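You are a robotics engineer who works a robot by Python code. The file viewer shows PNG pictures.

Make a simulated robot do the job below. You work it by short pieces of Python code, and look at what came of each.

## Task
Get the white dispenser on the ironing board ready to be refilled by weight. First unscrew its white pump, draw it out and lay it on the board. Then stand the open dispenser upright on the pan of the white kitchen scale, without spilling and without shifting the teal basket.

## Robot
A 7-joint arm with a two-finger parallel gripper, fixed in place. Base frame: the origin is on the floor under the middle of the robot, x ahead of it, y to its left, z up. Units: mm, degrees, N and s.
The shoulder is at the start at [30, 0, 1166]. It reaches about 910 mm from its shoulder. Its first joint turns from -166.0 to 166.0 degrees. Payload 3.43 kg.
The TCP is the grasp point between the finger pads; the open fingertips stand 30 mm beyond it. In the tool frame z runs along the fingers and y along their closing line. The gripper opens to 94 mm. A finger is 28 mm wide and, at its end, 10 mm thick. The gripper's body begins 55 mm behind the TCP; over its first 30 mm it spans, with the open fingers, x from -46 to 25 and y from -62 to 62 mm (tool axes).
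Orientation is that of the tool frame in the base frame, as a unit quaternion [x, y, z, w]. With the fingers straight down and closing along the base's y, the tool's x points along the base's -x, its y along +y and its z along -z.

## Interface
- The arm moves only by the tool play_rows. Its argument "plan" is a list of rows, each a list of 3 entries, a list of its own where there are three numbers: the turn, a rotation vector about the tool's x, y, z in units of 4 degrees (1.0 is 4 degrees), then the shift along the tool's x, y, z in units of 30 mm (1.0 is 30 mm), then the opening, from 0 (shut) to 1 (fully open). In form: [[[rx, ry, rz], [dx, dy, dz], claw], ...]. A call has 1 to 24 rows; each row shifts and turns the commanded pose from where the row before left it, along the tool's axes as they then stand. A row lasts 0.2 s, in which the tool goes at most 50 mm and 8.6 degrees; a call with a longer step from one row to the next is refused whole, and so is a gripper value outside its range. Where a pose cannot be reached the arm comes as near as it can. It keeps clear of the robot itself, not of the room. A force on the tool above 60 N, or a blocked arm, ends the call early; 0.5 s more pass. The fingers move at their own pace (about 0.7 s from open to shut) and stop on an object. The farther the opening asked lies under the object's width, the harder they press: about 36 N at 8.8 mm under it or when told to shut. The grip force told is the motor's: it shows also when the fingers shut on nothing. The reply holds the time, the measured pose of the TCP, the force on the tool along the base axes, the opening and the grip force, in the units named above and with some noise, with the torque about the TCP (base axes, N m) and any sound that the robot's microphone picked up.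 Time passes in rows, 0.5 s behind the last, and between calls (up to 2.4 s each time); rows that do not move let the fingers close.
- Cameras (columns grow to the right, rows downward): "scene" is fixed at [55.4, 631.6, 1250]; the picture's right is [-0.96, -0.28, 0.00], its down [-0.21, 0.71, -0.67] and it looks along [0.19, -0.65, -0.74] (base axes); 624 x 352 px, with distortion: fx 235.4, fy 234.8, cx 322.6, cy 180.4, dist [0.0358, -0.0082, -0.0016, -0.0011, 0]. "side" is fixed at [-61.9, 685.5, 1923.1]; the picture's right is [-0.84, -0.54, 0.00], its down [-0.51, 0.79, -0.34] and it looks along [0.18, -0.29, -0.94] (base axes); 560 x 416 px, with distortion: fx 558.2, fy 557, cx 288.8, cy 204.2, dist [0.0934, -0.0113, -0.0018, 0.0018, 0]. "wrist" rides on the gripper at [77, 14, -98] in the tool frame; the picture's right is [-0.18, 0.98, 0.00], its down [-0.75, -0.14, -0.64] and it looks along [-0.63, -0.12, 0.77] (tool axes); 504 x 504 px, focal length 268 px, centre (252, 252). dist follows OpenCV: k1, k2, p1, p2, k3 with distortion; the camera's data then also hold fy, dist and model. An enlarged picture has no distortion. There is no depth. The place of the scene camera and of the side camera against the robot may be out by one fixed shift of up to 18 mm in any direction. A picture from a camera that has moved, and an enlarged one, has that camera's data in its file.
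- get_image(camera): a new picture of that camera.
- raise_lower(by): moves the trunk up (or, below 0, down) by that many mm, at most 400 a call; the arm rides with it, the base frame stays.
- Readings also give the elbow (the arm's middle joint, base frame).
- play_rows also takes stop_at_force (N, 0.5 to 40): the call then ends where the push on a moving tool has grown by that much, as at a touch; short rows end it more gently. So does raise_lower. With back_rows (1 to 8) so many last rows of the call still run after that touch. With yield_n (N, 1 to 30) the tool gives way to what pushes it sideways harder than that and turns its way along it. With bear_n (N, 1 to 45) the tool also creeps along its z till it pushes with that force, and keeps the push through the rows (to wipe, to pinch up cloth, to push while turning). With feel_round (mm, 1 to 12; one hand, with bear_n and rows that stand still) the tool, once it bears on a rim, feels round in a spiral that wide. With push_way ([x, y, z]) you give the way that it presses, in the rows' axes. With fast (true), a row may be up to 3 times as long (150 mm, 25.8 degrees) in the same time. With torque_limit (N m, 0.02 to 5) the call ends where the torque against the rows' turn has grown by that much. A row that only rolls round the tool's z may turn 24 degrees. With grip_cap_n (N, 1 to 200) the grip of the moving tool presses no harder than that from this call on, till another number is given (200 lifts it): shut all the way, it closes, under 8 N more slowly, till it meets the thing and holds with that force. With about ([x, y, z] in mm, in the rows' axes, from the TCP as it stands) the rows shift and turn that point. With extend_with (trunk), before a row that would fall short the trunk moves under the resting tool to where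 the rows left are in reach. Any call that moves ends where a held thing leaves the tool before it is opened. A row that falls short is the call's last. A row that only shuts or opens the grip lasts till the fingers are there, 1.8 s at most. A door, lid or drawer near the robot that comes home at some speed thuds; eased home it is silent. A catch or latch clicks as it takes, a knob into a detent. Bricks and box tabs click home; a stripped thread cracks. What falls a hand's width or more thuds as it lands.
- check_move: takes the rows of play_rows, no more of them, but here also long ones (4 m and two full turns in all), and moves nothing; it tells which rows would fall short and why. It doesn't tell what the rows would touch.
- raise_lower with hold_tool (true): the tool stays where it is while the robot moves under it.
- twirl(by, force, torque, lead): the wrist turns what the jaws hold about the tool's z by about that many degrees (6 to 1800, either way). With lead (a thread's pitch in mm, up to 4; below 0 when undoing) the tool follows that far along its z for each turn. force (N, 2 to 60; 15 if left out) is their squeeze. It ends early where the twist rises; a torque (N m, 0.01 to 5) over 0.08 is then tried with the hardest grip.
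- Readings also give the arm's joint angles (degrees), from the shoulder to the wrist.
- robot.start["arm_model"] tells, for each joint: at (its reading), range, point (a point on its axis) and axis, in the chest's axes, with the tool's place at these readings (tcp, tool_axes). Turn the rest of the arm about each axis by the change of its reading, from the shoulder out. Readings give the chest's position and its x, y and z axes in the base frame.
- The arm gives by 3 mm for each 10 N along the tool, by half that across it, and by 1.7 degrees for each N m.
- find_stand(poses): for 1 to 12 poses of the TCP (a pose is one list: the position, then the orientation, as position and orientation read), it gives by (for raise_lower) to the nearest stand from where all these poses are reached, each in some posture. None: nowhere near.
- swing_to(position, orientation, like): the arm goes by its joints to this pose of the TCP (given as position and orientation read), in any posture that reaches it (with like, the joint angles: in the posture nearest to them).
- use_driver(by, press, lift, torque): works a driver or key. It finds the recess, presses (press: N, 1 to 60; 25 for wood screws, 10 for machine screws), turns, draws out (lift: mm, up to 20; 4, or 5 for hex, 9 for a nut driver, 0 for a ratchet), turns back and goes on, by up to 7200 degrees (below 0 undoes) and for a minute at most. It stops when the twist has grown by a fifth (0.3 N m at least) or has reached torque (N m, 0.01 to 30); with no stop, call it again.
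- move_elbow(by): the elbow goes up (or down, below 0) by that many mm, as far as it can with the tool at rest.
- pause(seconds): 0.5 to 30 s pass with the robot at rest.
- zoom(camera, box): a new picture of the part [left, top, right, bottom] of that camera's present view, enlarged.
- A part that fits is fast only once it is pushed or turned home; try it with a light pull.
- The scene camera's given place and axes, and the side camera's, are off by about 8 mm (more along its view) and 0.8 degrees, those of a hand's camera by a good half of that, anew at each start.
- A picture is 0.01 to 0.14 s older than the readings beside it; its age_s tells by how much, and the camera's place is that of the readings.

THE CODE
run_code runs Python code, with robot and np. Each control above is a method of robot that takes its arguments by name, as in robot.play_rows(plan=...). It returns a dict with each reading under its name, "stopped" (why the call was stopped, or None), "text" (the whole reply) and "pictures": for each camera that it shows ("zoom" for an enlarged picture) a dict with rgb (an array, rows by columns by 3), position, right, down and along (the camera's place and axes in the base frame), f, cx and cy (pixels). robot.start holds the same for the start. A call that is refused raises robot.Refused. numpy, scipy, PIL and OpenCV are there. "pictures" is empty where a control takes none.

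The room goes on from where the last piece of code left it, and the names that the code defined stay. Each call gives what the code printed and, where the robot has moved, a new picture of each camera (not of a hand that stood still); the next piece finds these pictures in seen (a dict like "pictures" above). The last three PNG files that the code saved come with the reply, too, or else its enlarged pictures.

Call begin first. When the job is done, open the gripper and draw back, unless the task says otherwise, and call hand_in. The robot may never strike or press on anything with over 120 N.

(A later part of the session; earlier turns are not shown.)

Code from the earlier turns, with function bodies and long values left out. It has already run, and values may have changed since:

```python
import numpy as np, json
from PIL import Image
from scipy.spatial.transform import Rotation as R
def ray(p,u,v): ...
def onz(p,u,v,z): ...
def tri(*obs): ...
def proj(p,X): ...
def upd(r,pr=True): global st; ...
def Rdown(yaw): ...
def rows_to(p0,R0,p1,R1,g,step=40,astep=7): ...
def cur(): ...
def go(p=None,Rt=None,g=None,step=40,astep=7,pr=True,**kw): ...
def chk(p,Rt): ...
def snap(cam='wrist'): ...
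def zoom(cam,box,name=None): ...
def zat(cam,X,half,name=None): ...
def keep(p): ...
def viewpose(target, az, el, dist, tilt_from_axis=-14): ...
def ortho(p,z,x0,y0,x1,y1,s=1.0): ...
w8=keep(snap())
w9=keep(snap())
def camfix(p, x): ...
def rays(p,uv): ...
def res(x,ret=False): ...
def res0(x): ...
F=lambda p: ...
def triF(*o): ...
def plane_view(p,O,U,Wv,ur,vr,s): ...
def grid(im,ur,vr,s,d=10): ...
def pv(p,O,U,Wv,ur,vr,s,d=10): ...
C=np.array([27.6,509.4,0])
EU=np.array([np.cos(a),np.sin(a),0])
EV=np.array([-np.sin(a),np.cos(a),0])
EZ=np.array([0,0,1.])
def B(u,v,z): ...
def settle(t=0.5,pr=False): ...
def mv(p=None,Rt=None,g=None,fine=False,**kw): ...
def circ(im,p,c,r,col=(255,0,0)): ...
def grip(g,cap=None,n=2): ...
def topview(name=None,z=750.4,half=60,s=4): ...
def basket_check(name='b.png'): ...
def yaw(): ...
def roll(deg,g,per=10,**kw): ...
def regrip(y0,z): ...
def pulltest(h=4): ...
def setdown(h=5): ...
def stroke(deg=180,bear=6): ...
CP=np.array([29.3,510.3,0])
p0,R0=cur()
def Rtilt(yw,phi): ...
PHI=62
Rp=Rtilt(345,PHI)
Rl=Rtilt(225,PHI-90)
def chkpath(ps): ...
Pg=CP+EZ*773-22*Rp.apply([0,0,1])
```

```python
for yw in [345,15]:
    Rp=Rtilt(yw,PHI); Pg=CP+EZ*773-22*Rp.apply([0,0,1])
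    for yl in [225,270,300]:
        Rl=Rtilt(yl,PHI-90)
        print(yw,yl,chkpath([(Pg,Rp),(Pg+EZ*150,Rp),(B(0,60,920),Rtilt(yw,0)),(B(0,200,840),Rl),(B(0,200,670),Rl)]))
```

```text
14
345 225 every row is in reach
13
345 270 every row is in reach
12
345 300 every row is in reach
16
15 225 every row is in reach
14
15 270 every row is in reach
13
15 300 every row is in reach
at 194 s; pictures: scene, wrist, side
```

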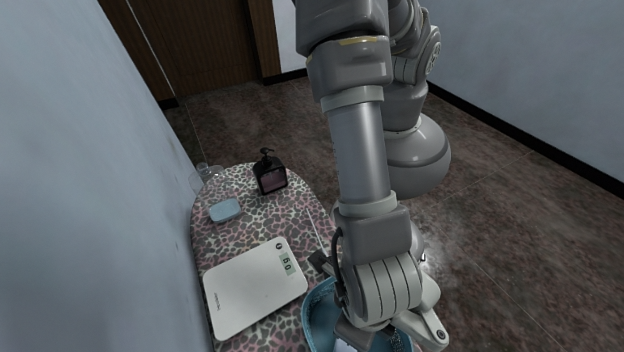

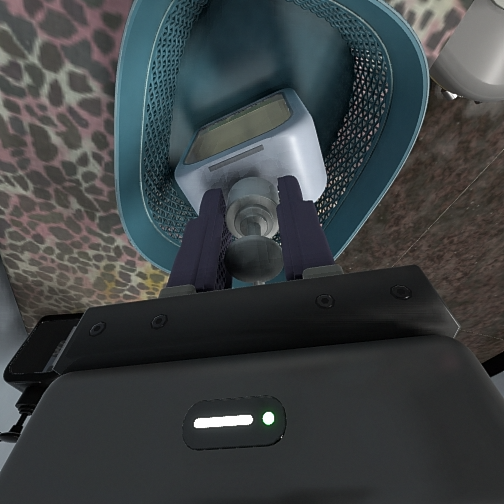

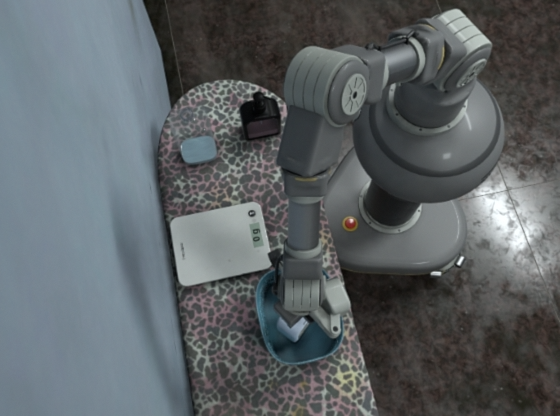

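```python
upd(roll(95,0,per=5,torque_limit=0.3)); settle()
p0,R0=cur(); print(yaw())
go(np.r_[CP[:2],789.5],R0,step=1,stop_at_force=3)
settle(0.6,True)
grip(0.8)
mv(CP+EZ*870,R0,step=20)
mv(CP+EZ*870+[-10,0,0],Rdown(350),astep=8)
wa=snap(); za=zat('wrist',CP+EZ*770,60,'a.png')
```

```text
t 197.9 pos [29.3, 511.3, 795.0] q [0.766, 0.643, -0.001, 0.0] F [0.3, 0.2, -0.3] T [0.0, 0.0, 0.02] w 29.7 gf 35.9 J [-56.2, 60.9, 49.4, 99.0, -59.3, 50.3, -127.1] stop None
80.02197185898544
t 199.7 pos [30.5, 508.9, 791.0] q [0.766, 0.643, -0.002, 0.001] F [-0.3, -0.3, 1.1] T [-0.03, -0.01, 0.01] w 29.7 gf 36.4 J [-56.2, 61.3, 49.0, 98.9, -59.7, 49.9, -127.1] stop None
t 200.3 pos [30.7, 509.0, 790.9] q [0.766, 0.643, -0.002, -0.001] F [-1.0, -0.9, 2.2] T [-0.02, 0.05, 0.01] w 29.7 gf 35.5 J [-56.1, 61.3, 49.1, 98.9, -59.6, 49.9, -127.2] stop None
t 202.5 pos [31.0, 509.4, 789.6] q [0.766, 0.643, 0.0, 0.0] F [0.4, 0.0, 0.5] T [-0.01, 0.02, -0.01] w 75.0 gf 0.0 J [-56.3, 61.3, 48.8, 99.1, -59.9, 49.7, -126.8] stop None
t 205.1 pos [28.6, 512.1, 868.5] q [0.766, 0.643, 0.0, 0.0] F [-0.2, -0.6, 1.7] T [-0.01, -0.02, -0.02] w 75.0 gf 0.0 J [-53.2, 54.1, 55.1, 99.1, -52.8, 56.6, -130.8] stop None
t 209.1 pos [18.6, 507.8, 870.7] q [0.996, -0.088, 0.0, 0.002] F [0.0, -0.1, 0.1] T [-0.01, -0.02, -0.02] w 75.0 gf 0.1 J [-65.2, 45.0, 36.8, 99.4, -34.9, 47.9, -51.7] stop None
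at 209 s; pictures: scene, wrist, side, a.png
```

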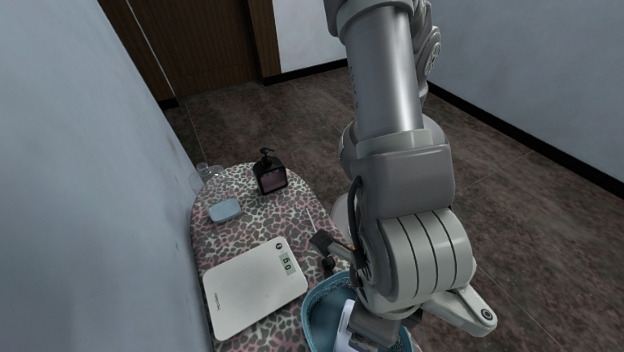

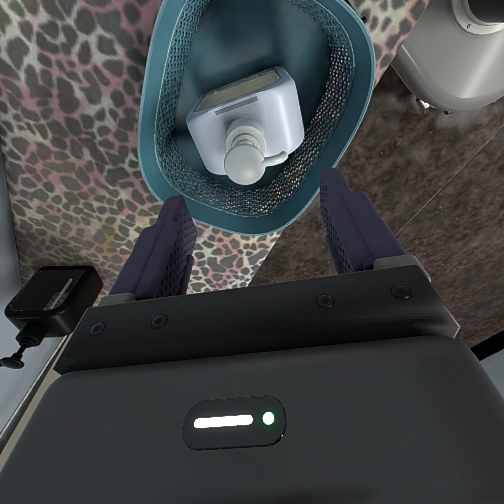

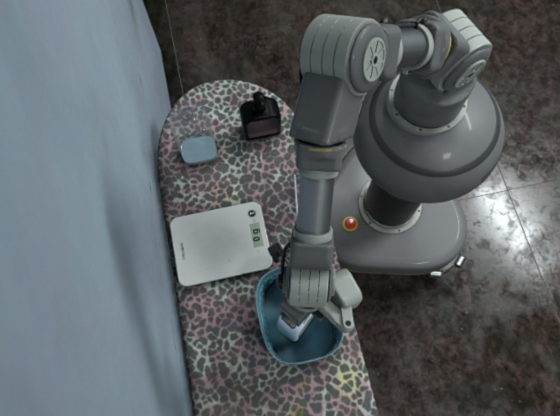

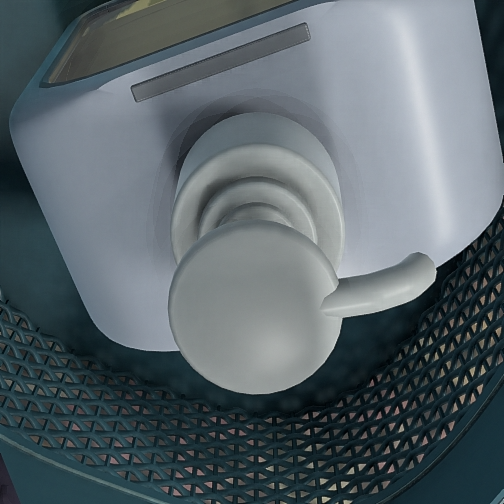

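```python
CP=np.array([30.0,509.5,0])
Rp=Rtilt(350,PHI); ZP=Rp.apply([0,0,1]); Pg=CP+EZ*773-22*ZP
print(chkpath([(Pg-60*ZP+EZ*40,Rp),(Pg,Rp),(Pg+EZ*150,Rp)]))
mv(Pg-60*ZP+EZ*50,Rp,astep=5)
mv(Pg-45*ZP,Rp,fine=True,step=15)
wb=snap(); zb=zat('wrist',CP+EZ*775,70)
im=zb['rgb'].copy()
for h,r in [(755.5,15.5),(775,15.5),(809,13.5)]: circ(im,F(zb),CP+EZ*h,r)
Image.fromarray(im).save('a.png')
im=za['rgb'].copy()
for h,r in [(755.5,15.5),(775,15.5),(809,13.5)]: circ(im,F(za),CP+EZ*h,r)
Image.fromarray(im).save('b.png')
```

```text
5
every row is in reach
t 213.3 pos [-42.2, 522.9, 863.1] q [0.854, -0.075, 0.513, 0.042] F [-0.8, -0.2, -0.1] T [-0.05, -0.02, 0.01] w 75.0 gf 0.1 J [-107.2, 64.7, 12.5, 71.2, -55.8, 96.3, -31.1] stop None
t 217.9 pos [-29.1, 520.2, 805.7] q [0.856, -0.073, 0.509, 0.043] F [0.5, 0.1, -0.3] T [0.0, 0.04, -0.02] w 75.0 gf 0.0 J [-106.6, 70.1, 11.7, 70.7, -56.9, 91.9, -28.5] stop None
at 218 s; pictures: scene, wrist, side, a.png, b.png
```

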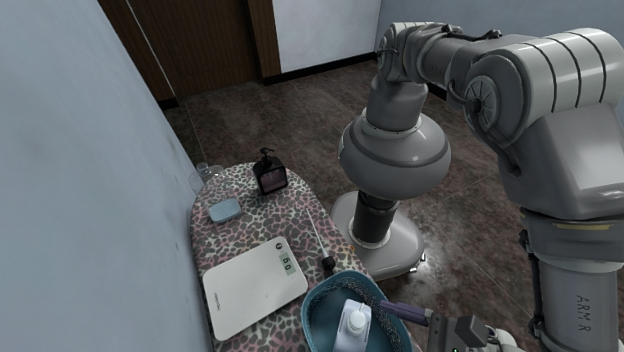

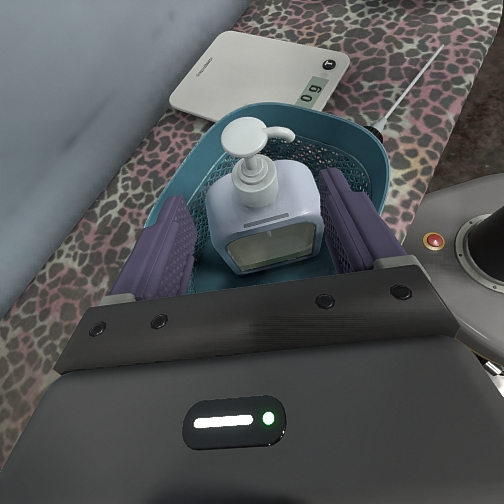

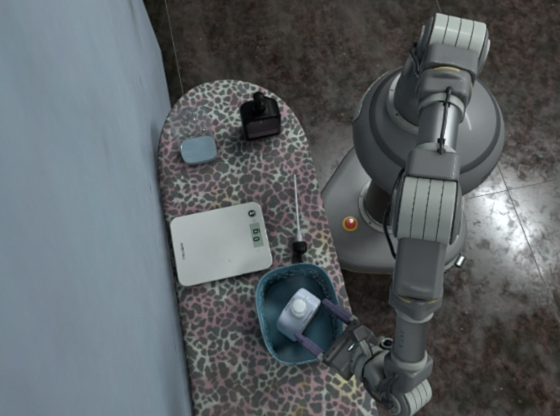

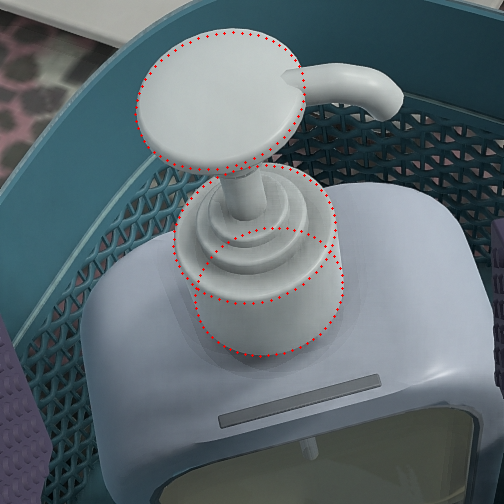

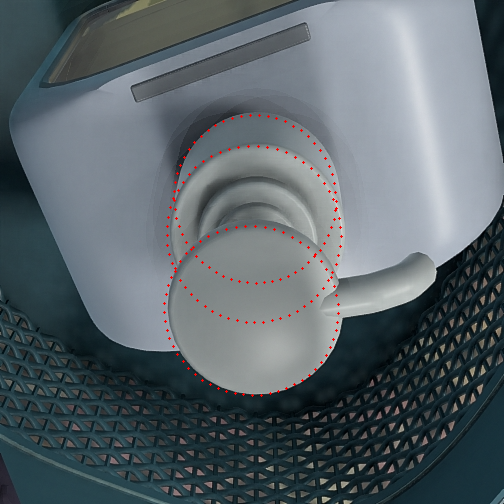

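```python
Pg=CP+EZ*771.5-21.5*ZP
grip(0.6)
mv(Pg,Rp,step=4,stop_at_force=3)
mv(Pg,Rp,fine=True)
grip(0.42)
zc=zat('wrist',CP+EZ*775,80,'a.png')
grip(0.0)
zd=zat('wrist',CP+EZ*775,80,'b.png')
```

```text
t 219.5 pos [-29.2, 518.7, 805.3] q [0.856, -0.072, 0.51, 0.043] F [-0.1, -0.7, 0.0] T [-0.01, 0.0, 0.01] w 57.1 gf 0.0 J [-106.6, 70.0, 11.7, 70.9, -56.9, 91.8, -28.3] stop None
t 223.4 pos [10.4, 513.1, 782.7] q [0.853, -0.076, 0.514, 0.043] F [0.5, 0.3, 0.0] T [0.02, -0.03, 0.02] w 57.1 gf 0.0 J [-103.1, 70.6, 11.3, 75.0, -59.6, 88.2, -25.9] stop None
t 227.3 pos [10.8, 512.4, 782.1] q [0.855, -0.075, 0.51, 0.045] F [0.5, -0.1, -1.0] T [0.0, -0.03, -0.02] w 57.1 gf 0.1 J [-102.9, 70.6, 11.4, 75.1, -59.5, 87.8, -26.0] stop None
t 229.1 pos [10.6, 512.5, 782.5] q [0.853, -0.075, 0.515, 0.043] F [-0.4, 0.8, 0.1] T [0.0, 0.01, -0.04] w 39.7 gf 0.0 J [-103.1, 70.7, 11.3, 74.9, -59.6, 88.1, -25.9] stop None
t 230.9 pos [10.5, 512.6, 782.2] q [0.853, -0.075, 0.515, 0.043] F [0.0, 0.3, -0.6] T [0.04, -0.01, 0.04] w 29.9 gf 35.7 J [-103.1, 70.8, 11.3, 74.9, -59.6, 88.1, -25.9] stop None
at 231 s; pictures: scene, wrist, side, a.png, b.png
```

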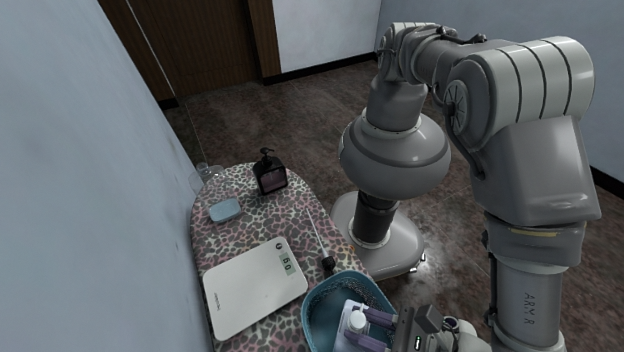

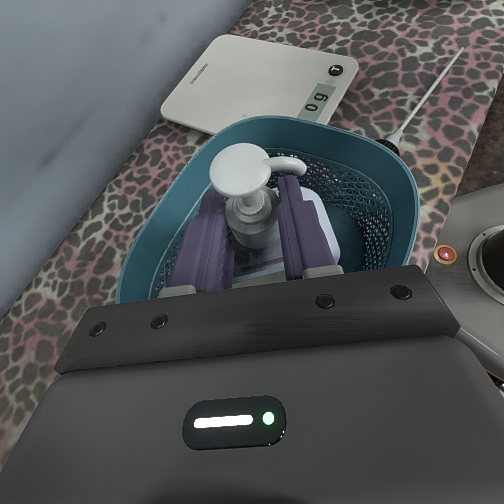

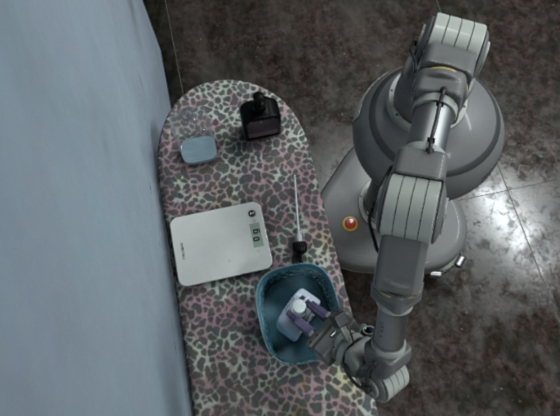

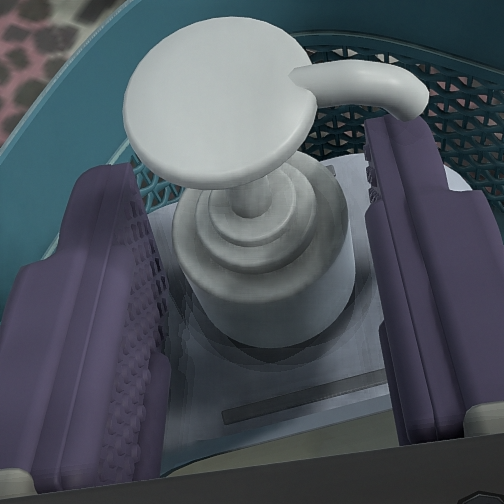

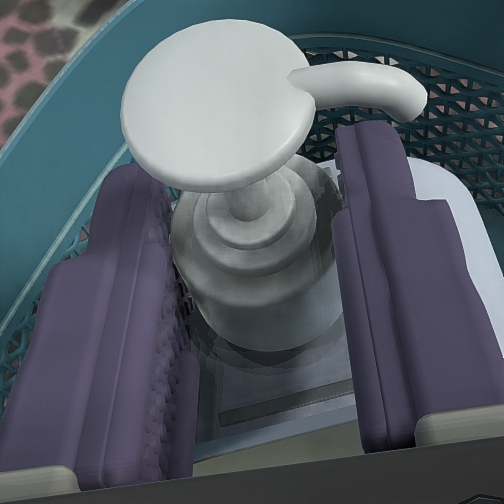

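```python
PG0,RG0=cur()
COL_T=RG0.inv().apply(CP+EZ*765.5-PG0); AX_T=RG0.inv().apply([0,0,-1]); print(COL_T,AX_T)
mv(PG0+EZ*10,RG0,step=2,stop_at_force=3)
settle(1,True)
mv(PG0+EZ*30,RG0,step=3,stop_at_force=3)
settle(1,True)
zat('wrist',CP+EZ*775,80,'a.png'); zoom('scene',[310,270,410,352],'b.png');
```

```text
[-5.6 -0.2 25.3] [-0.9  0.   0.5]
t 233.4 pos [9.7, 512.1, 790.9] q [0.853, -0.075, 0.515, 0.043] F [-0.1, -0.9, -1.0] T [0.05, 0.03, 0.01] w 29.9 gf 35.6 J [-103.1, 69.5, 11.4, 75.7, -59.4, 88.5, -26.1] stop None
t 234.4 pos [9.7, 512.0, 790.8] q [0.853, -0.075, 0.515, 0.043] F [-0.6, 1.0, 0.2] T [-0.02, 0.03, 0.02] w 29.9 gf 35.8 J [-103.1, 69.5, 11.4, 75.7, -59.4, 88.5, -26.1] stop None
t 237.9 pos [11.1, 512.2, 812.4] q [0.853, -0.075, 0.515, 0.043] F [-0.5, -0.2, 0.6] T [-0.03, -0.02, -0.01] w 29.9 gf 35.7 J [-102.8, 66.7, 11.5, 77.4, -59.2, 89.1, -27.1] stop None
t 238.9 pos [11.1, 512.2, 812.4] q [0.853, -0.075, 0.515, 0.043] F [0.7, 1.0, 0.0] T [0.03, 0.02, 0.03] w 29.9 gf 35.8 J [-102.8, 66.7, 11.5, 77.4, -59.2, 89.1, -27.1] stop None
at 239 s; pictures: scene, wrist, side, a.png, b.png
```

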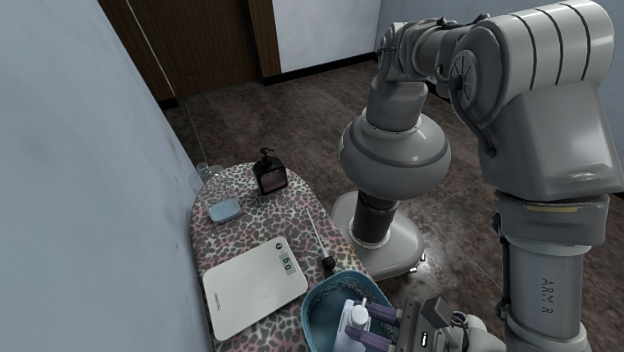

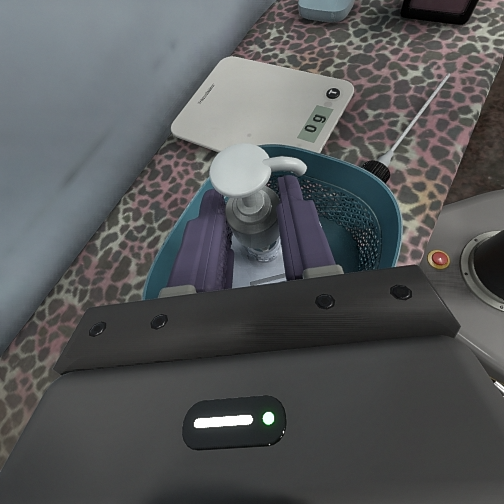

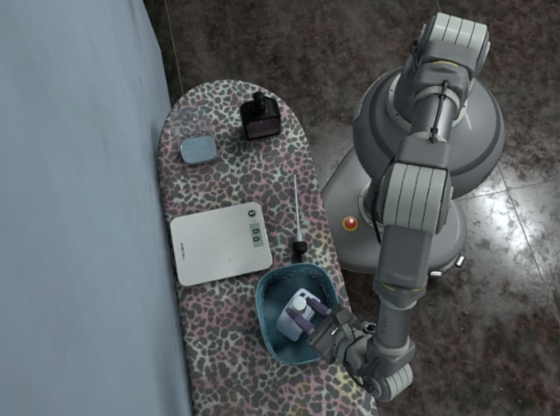

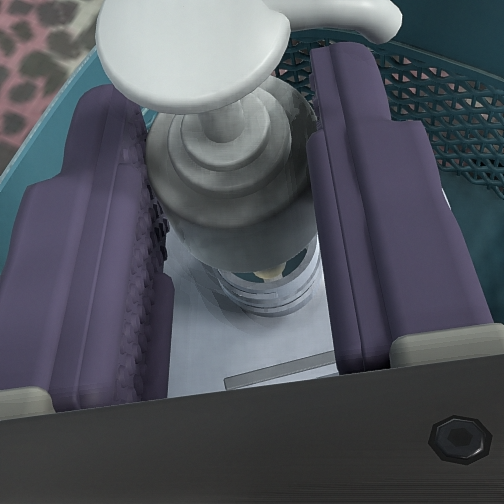

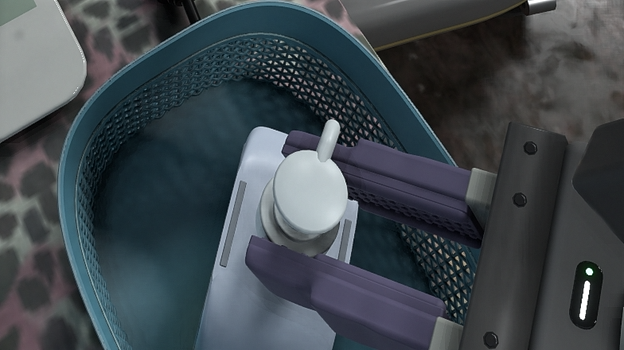

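```python
mv(PG0+EZ*90,RG0,step=4,stop_at_force=3)
mv(PG0+EZ*150,RG0,step=4,stop_at_force=3)
settle(8,True)
zoom('wrist',[170,150,340,320],'a.png'); zoom('scene',[310,270,410,352],'b.png'); zoom('side',[250,270,350,350],'c.png');
```

```text
t 243.4 pos [10.4, 512.9, 872.5] q [0.853, -0.075, 0.515, 0.043] F [0.6, 0.1, -0.4] T [0.01, -0.03, 0.03] w 29.9 gf 36.3 J [-102.4, 59.6, 12.2, 80.3, -58.1, 91.9, -30.1] stop None
t 247.9 pos [10.0, 511.9, 932.4] q [0.853, -0.075, 0.515, 0.043] F [0.0, -0.9, 0.2] T [0.0, 0.01, -0.03] w 29.9 gf 35.9 J [-102.0, 53.2, 12.7, 81.7, -57.4, 94.9, -34.1] stop None
t 255.9 pos [10.1, 511.9, 932.4] q [0.853, -0.075, 0.515, 0.043] F [-0.2, -0.3, -0.6] T [0.01, -0.03, 0.0] w 29.9 gf 36.2 J [-102.0, 53.2, 12.7, 81.7, -57.4, 94.9, -34.1] stop None
at 256 s; pictures: scene, wrist, side, a.png, b.png, c.png
```

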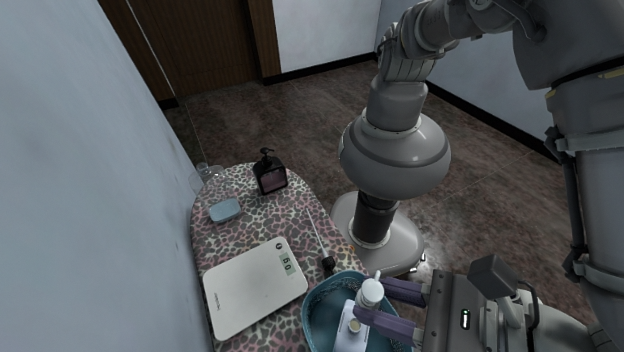

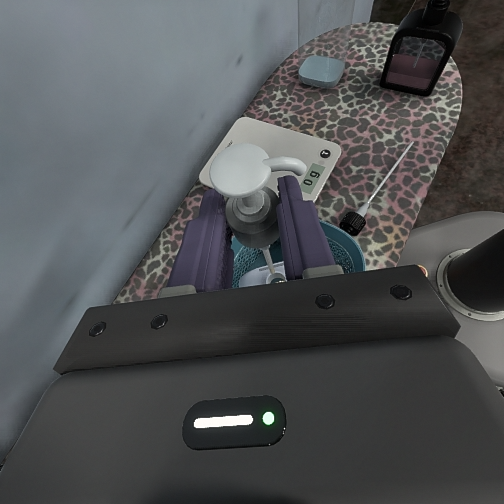

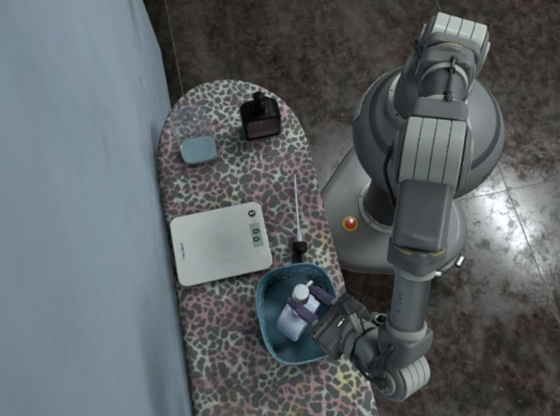

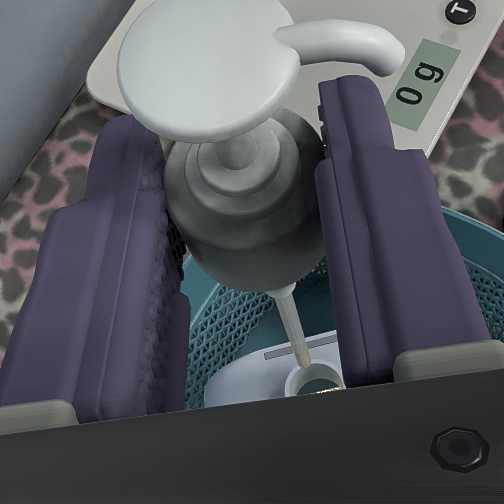

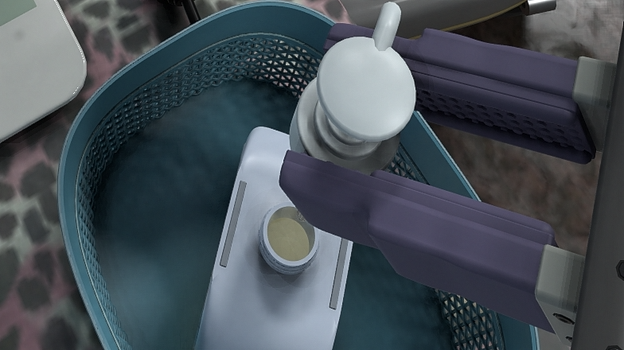

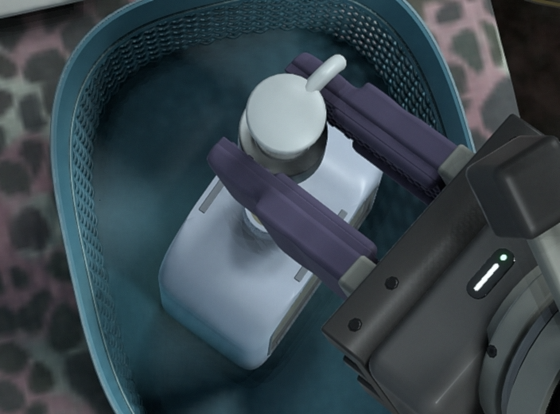

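```python
zz=seen['wrist']
for h in range(780,830,10): print(h,proj(F(zz),CP+EZ*h))
YL=235
Rl=Rtilt(YL,PHI-90+1.0)
print('axis',Rl.apply(AX_T))
PL=B(0,205,639.3+15.5)-Rl.apply(COL_T); print(PL)
way=[(PG0+EZ*165,RG0),(B(0,70,930),Rtilt(340,0)),(PL+EZ*170,Rl),(PL+EZ*50,Rl)]
print(chkpath(way+[(PL,Rl)]))
for p,Rt in way[:3]:
    r=mv(p,Rt,step=20,astep=4)
    if r['stopped']: break
```

```text
780 [273.7 278.3]
790 [272.8 275.7]
800 [271.8 272.9]
810 [270.8 269.9]
820 [269.7 266.7]
axis [ 0.6  0.8 -0. ]
[-127.5  640.5  674.8]
11
every row is in reach
t 257.7 pos [12.1, 513.7, 945.1] q [0.853, -0.075, 0.515, 0.043] F [-1.1, -0.1, 0.7] T [0.0, -0.01, 0.01] w 29.9 gf 35.4 J [-101.8, 51.9, 12.8, 81.7, -57.3, 95.7, -35.2] stop None
t 262.4 pos [-22.5, 560.0, 932.0] q [0.984, -0.176, -0.001, 0.0] F [-0.7, 0.6, -0.4] T [0.01, 0.0, 0.02] w 29.9 gf 35.8 J [-73.8, 44.7, 33.9, 84.5, -27.0, 59.0, -45.9] stop None
t 269.8 pos [-127.2, 638.0, 845.2] q [-0.452, 0.861, 0.109, 0.206] F [0.2, 0.0, -0.7] T [0.03, -0.02, 0.01] w 29.9 gf 36.2 J [-117.9, 56.2, -12.8, 75.2, -20.2, 35.7, 71.9] stop None
at 270 s; pictures: scene, wrist, side
```

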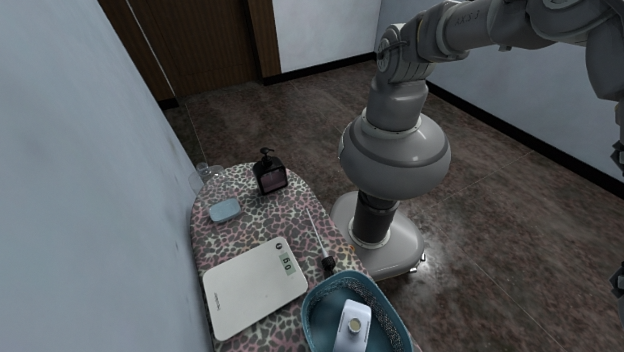

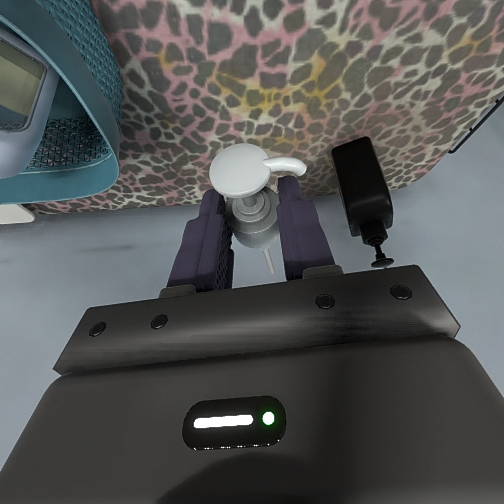

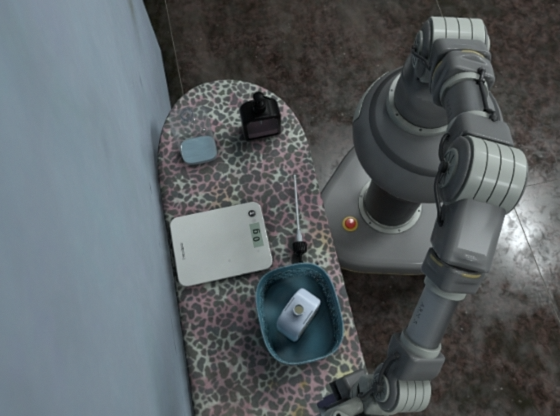

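```python
X=onz(F(seen['wrist']),350,140,640); print(X,(X-C)@EU,(X-C)@EV)
mv(PL+EZ*50,Rl,step=15)
mv(PL+EZ*14,Rl,step=5,stop_at_force=4)
go(PL-EZ*6,Rl,step=1,stop_at_force=2.5)
settle(1,True)
p0,R0=cur(); print('collar',p0+R0.apply(COL_T))
zoom('wrist',[160,120,350,310],'a.png');
```

```text
[-127.2  853.9  640. ] 135.35261703093363 352.5988321516415
t 273.1 pos [-129.1, 641.9, 725.7] q [-0.448, 0.864, 0.108, 0.205] F [-0.3, -0.4, -0.1] T [0.01, 0.05, -0.01] w 29.9 gf 35.6 J [-118.6, 70.4, -14.6, 69.3, -19.9, 28.5, 77.0] stop None
t 276.2 pos [-126.0, 641.4, 687.7] q [-0.447, 0.863, 0.106, 0.21] F [-0.1, -0.4, 0.3] T [0.03, 0.01, -0.03] w 29.9 gf 36.1 J [-119.0, 75.3, -15.7, 66.7, -19.8, 26.9, 78.7] stop None
t 280.1 pos [-125.8, 638.3, 673.9] q [-0.448, 0.862, 0.106, 0.211] F [0.4, 0.7, 1.3] T [0.07, 0.0, 0.0] w 29.9 gf 36.2 J [-119.2, 77.0, -16.0, 65.7, -19.7, 26.2, 79.3] stop stopped in row 17: the force on the tool changed by as much as was asked; the commanded pose now lies on the row's line, as far along as the tool got
t 281.1 pos [-125.6, 638.4, 674.1] q [-0.448, 0.863, 0.108, 0.206] F [0.6, -0.8, 0.7] T [0.02, 0.0, -0.03] w 29.9 gf 35.9 J [-118.8, 76.9, -15.6, 65.8, -19.6, 26.0, 79.0] stop None
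collar [-116.   651.7  654.1]
at 281 s; pictures: scene, wrist, side, a.png
```

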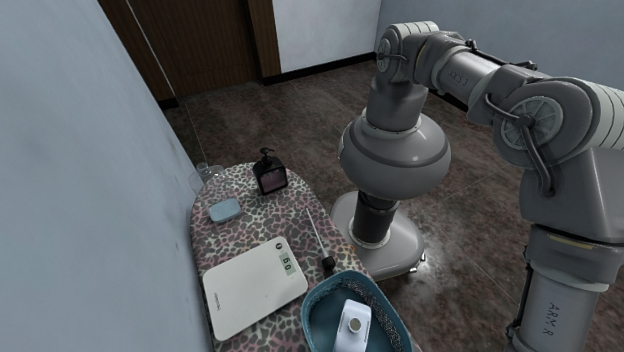

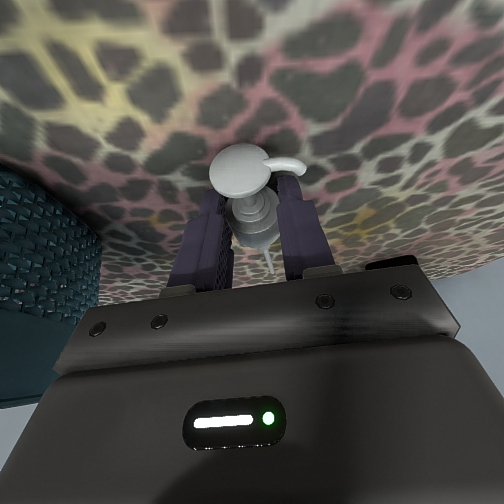

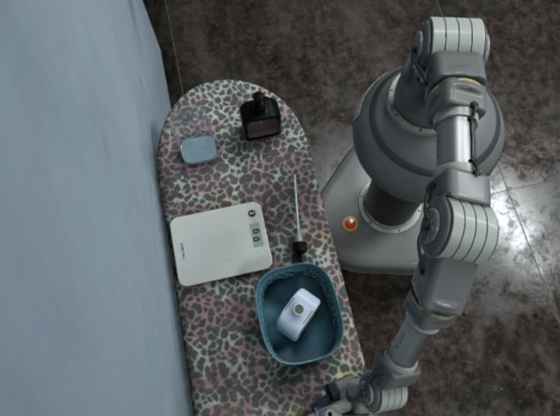

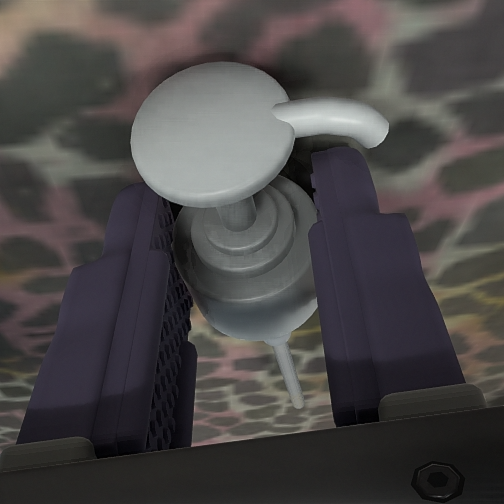

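```python
grip(0.40); grip(0.62)
p0,R0=cur()
mv(p0+EZ*40,R0,step=5)
mv(p0+EZ*190,R0,step=20)
zat('wrist',[-100,675,650],90,'a.png');
```

```text
t 282.8 pos [-125.7, 638.5, 673.7] q [-0.448, 0.863, 0.108, 0.206] F [-0.2, -0.3, 0.2] T [0.02, -0.03, -0.01] w 38.0 gf 0.1 J [-118.8, 76.9, -15.6, 65.8, -19.6, 26.1, 79.0] stop None
t 284.7 pos [-125.8, 638.8, 674.0] q [-0.448, 0.863, 0.108, 0.206] F [0.3, -0.2, 0.2] T [0.02, 0.02, 0.03] w 58.0 gf 0.0 J [-118.8, 76.9, -15.6, 65.7, -19.6, 26.2, 79.0] stop None
t 287.7 pos [-125.3, 639.5, 715.6] q [-0.448, 0.863, 0.108, 0.206] F [0.0, -0.6, -0.3] T [0.01, 0.0, 0.02] w 58.0 gf 0.0 J [-118.9, 71.4, -15.2, 69.4, -19.6, 27.5, 77.4] stop None
t 290.8 pos [-127.7, 639.1, 863.3] q [-0.448, 0.863, 0.108, 0.206] F [-0.4, 0.1, 0.0] T [-0.03, 0.0, -0.01] w 58.0 gf 0.0 J [-118.3, 54.6, -13.4, 75.0, -19.1, 37.6, 71.0] stop None
at 291 s; pictures: scene, wrist, side, a.png
```

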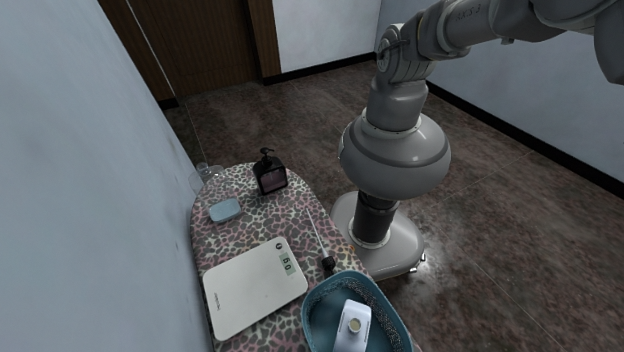

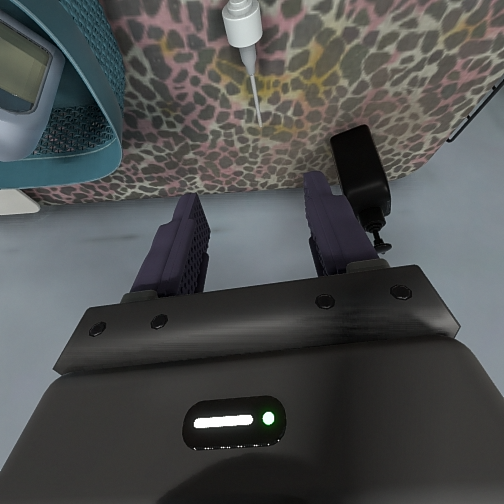

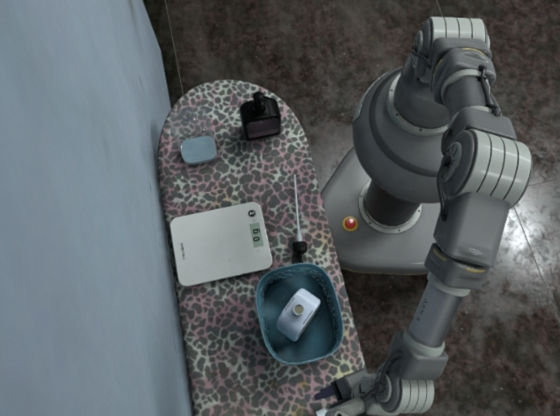

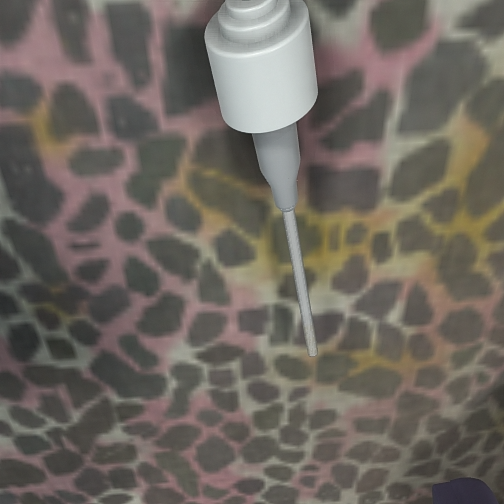

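```python
mv(B(-10,200,880),Rdown(235))
wp=snap(); Image.fromarray(wp['rgb']).save('c.png')
mv(CP+EZ*860,Rdown(261),g=0.88,fine=True)
wd=snap(); zd=zat('wrist',CP+EZ*740,100)
ex=np.array([1.,0,0]);ey=np.array([0,1.,0])
Image.fromarray(pv(F(zd),CP+EZ*750.4,ex,ey,(-70,70),(-70,70),5)).save('a.png')
Image.fromarray(np.hstack([pv(F(w),[0,0,649.7],ex,ey,(100,440),(300,640),2,20) for w in (w8,w9)])).save('b.png')
```

```text
t 293.2 pos [-120.7, 642.8, 879.4] q [-0.464, 0.886, -0.002, 0.0] F [0.4, 0.6, 0.7] T [-0.05, -0.01, 0.02] w 58.0 gf 0.0 J [-101.3, 61.6, 4.7, 51.9, -4.6, 66.8, 50.0] stop None
t 298.3 pos [28.7, 510.4, 857.5] q [-0.65, 0.76, 0.0, 0.0] F [0.6, 0.0, 0.2] T [0.01, 0.01, -0.01] w 82.7 gf 0.1 J [-82.2, 41.1, 10.8, 99.3, -10.8, 40.6, 17.5] stop None
at 298 s; pictures: scene, wrist, side, c.png, a.png, b.png
```

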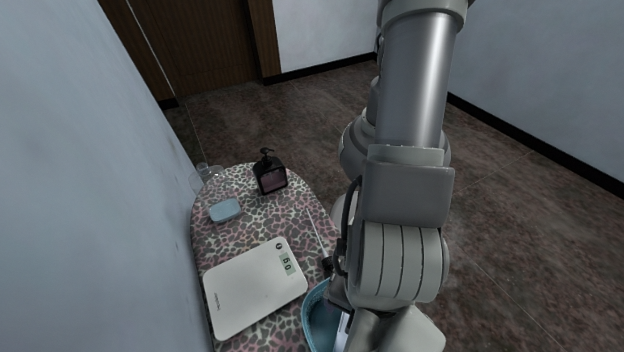

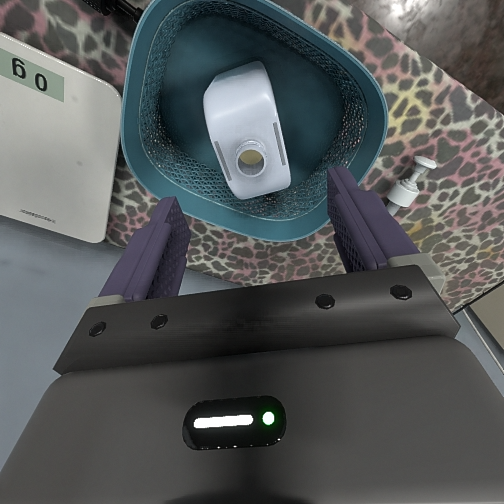

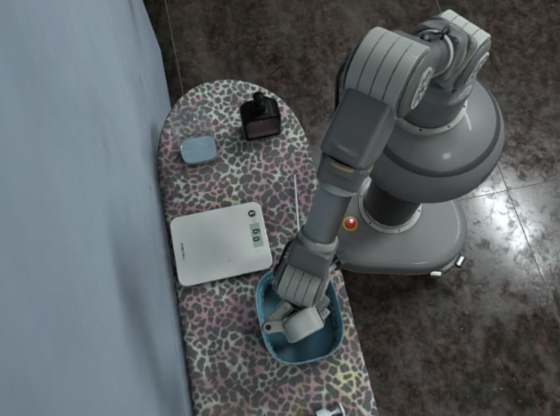

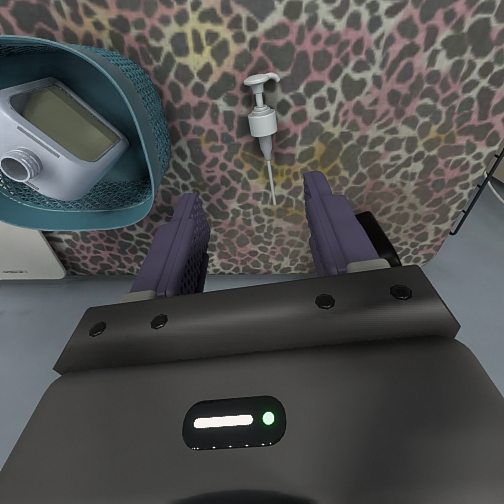

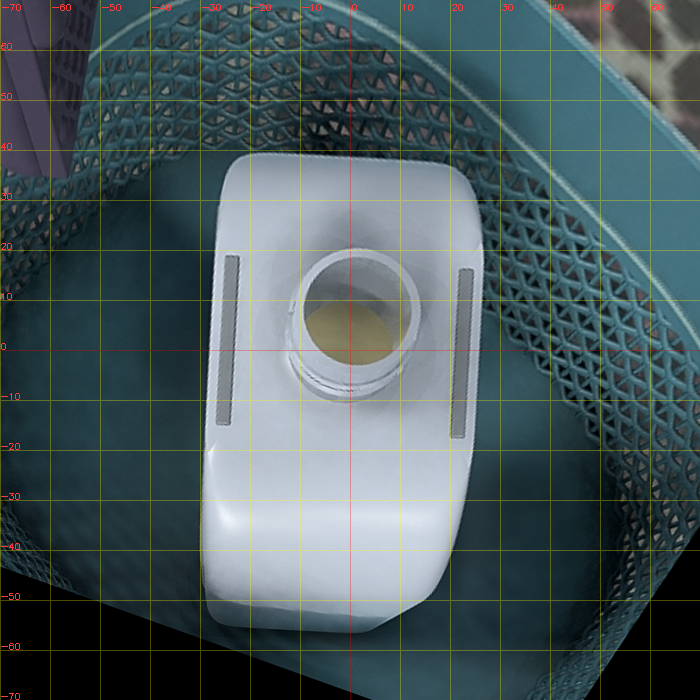

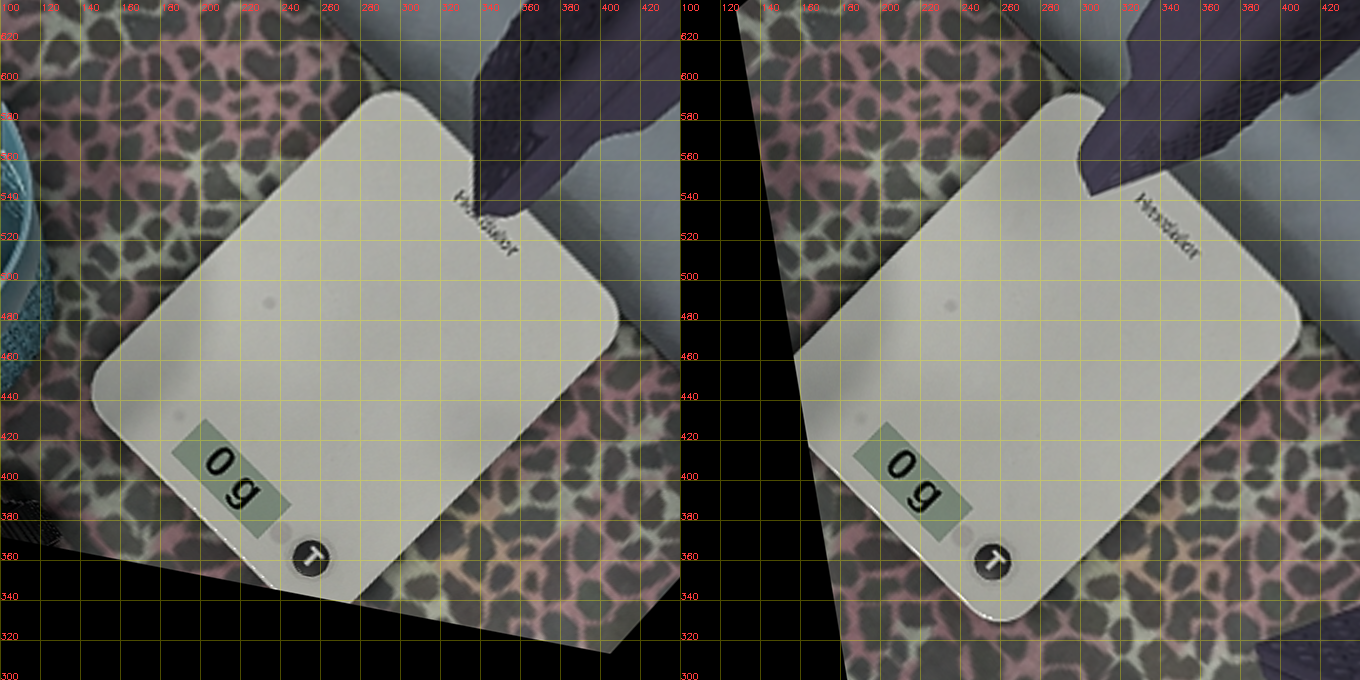

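```python
CD=np.array([28.9,510.2,0]); RD=Rdown(266.9)
PS=np.array([284,468,0.]); RS=Rdown(315)
print(chkpath([(CD+EZ*735,RD),(CD+EZ*865,RD),(PS+EZ*865,RS),(PS+EZ*740,RS)]))
mv(CD+EZ*800,RD,step=15,fine=True)
mv(CD+EZ*735,RD,step=4,stop_at_force=3)
mv(CD+EZ*735,RD,fine=True)
zoom('wrist',[130,90,380,340],'a.png'); zoom('scene',[300,260,420,352],'b.png');
```

```text
5
every row is in reach
t 302.0 pos [28.8, 510.1, 799.9] q [-0.688, 0.726, 0.002, 0.0] F [0.3, 0.0, -0.2] T [0.02, -0.02, -0.01] w 82.7 gf 0.1 J [-82.3, 47.7, 10.7, 99.3, -13.9, 34.1, 14.2] stop None
t 307.0 pos [27.7, 510.4, 735.4] q [-0.688, 0.726, -0.002, -0.003] F [-0.1, -0.6, 0.5] T [0.02, 0.02, 0.02] w 82.7 gf 0.0 J [-83.7, 55.7, 8.9, 96.7, -15.2, 29.1, 15.2] stop None
t 311.0 pos [29.1, 510.1, 734.2] q [-0.688, 0.726, 0.001, -0.001] F [-0.1, 0.1, 0.6] T [0.03, 0.0, 0.01] w 82.7 gf 0.2 J [-83.5, 55.7, 8.9, 97.1, -15.3, 28.2, 15.2] stop None
at 311 s; pictures: scene, wrist, side, a.png, b.png
```

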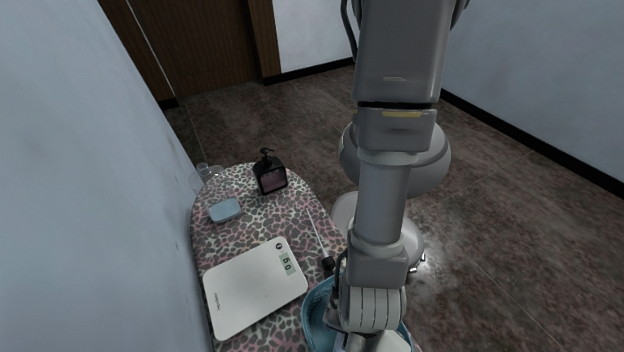

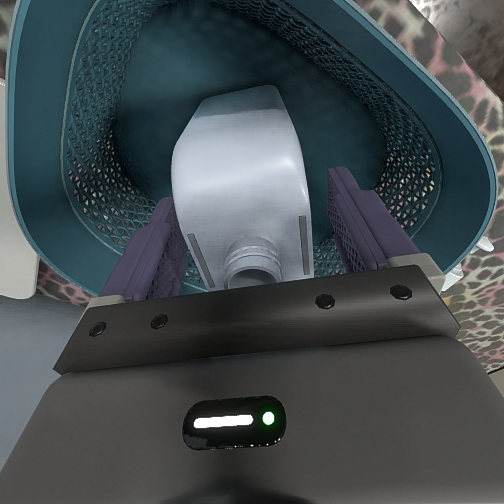

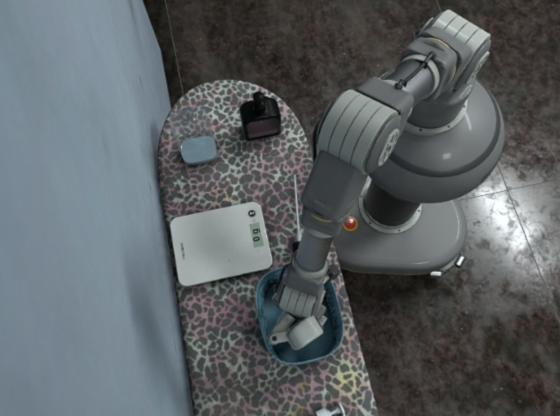

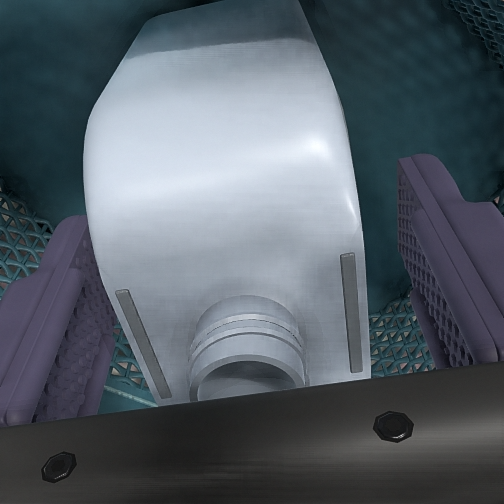

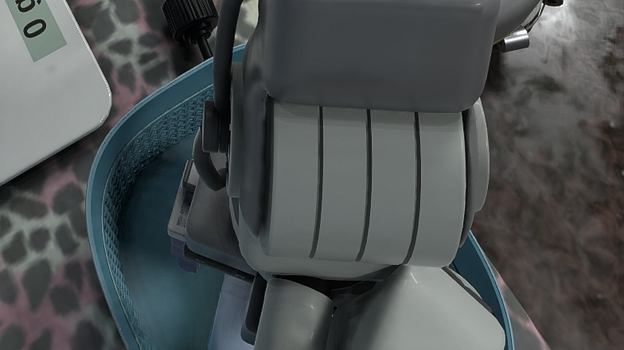

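```python
grip(0.66); grip(0.50)
PD0,RD0=cur()
mv(PD0+EZ*15,RD0,step=3)
settle(1,True)
zoom('wrist',[130,70,380,320],'a.png');
```

```text
t 313.1 pos [29.1, 510.3, 733.9] q [-0.688, 0.726, 0.001, -0.001] F [0.0, -0.7, -0.4] T [0.0, 0.03, 0.02] w 62.1 gf 0.1 J [-83.5, 55.8, 8.9, 97.1, -15.3, 28.2, 15.2] stop None
t 314.9 pos [29.1, 510.3, 733.8] q [-0.688, 0.726, 0.001, -0.001] F [1.2, 0.4, 0.5] T [0.03, 0.05, 0.01] w 58.0 gf 35.4 J [-83.5, 55.8, 8.9, 97.0, -15.3, 28.3, 15.1] stop None
t 317.3 pos [29.2, 508.2, 749.1] q [-0.688, 0.726, 0.001, -0.001] F [-0.5, -0.6, -1.2] T [-0.01, -0.01, 0.01] w 58.0 gf 36.1 J [-83.2, 53.8, 9.3, 98.0, -15.0, 29.4, 15.0] stop None
t 318.3 pos [29.2, 508.2, 749.0] q [-0.688, 0.726, 0.001, -0.001] F [0.1, -0.2, -1.3] T [-0.03, 0.03, 0.02] w 58.0 gf 35.7 J [-83.2, 53.8, 9.3, 98.0, -15.0, 29.4, 15.0] stop None
at 318 s; pictures: scene, wrist, side, a.png
```

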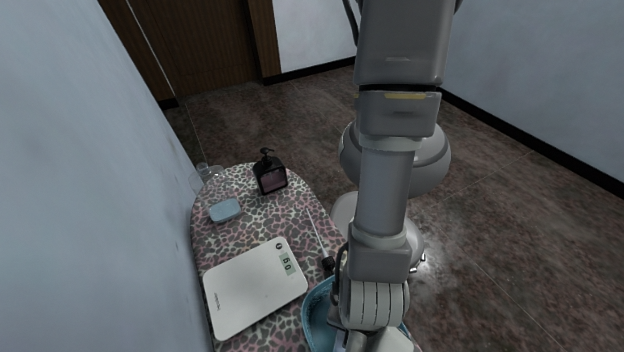

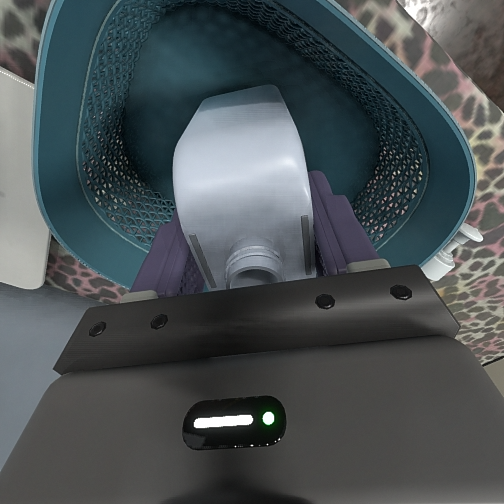

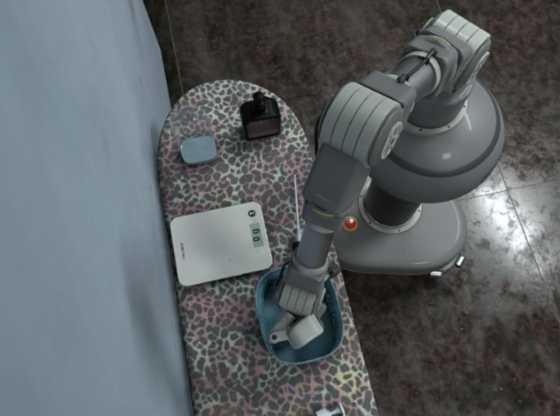

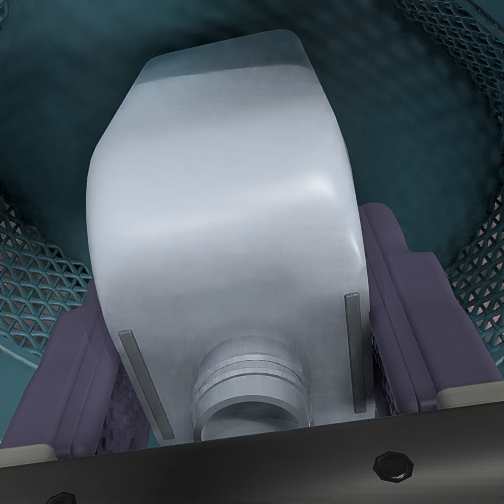

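```python
mv(CD+EZ*865,RD0,step=8)
RS=R.from_rotvec([0,0,np.radians(315-266.9)])*RD0
mv([190,460,865],RS,step=10,astep=3)
mv(PS+EZ*800,RS,step=6,stop_at_force=5)
zoom('scene',[180,170,340,352],'a.png'); zoom('side',[140,170,300,320],'b.png');
```

```text
t 322.8 pos [29.8, 512.6, 864.0] q [-0.688, 0.726, 0.001, -0.001] F [0.1, 0.2, -2.1] T [0.02, -0.02, 0.03] w 58.0 gf 36.1 J [-80.6, 40.6, 12.9, 99.1, -12.4, 41.6, 12.9] stop None
t 327.7 pos [188.0, 458.2, 865.0] q [0.924, -0.383, 0.001, 0.0] F [-0.6, -0.1, -1.6] T [-0.03, 0.0, -0.02] w 58.0 gf 36.0 J [-52.0, 39.6, 25.1, 105.0, -24.5, 40.9, -44.0] stop None
t 333.8 pos [282.8, 467.4, 800.6] q [0.925, -0.38, -0.003, 0.003] F [0.6, -0.3, -2.5] T [-0.01, -0.01, -0.04] w 58.0 gf 36.1 J [-45.6, 51.9, 22.8, 93.6, -27.6, 40.5, -53.4] stop None
at 334 s; pictures: scene, wrist, side, a.png, b.png
```

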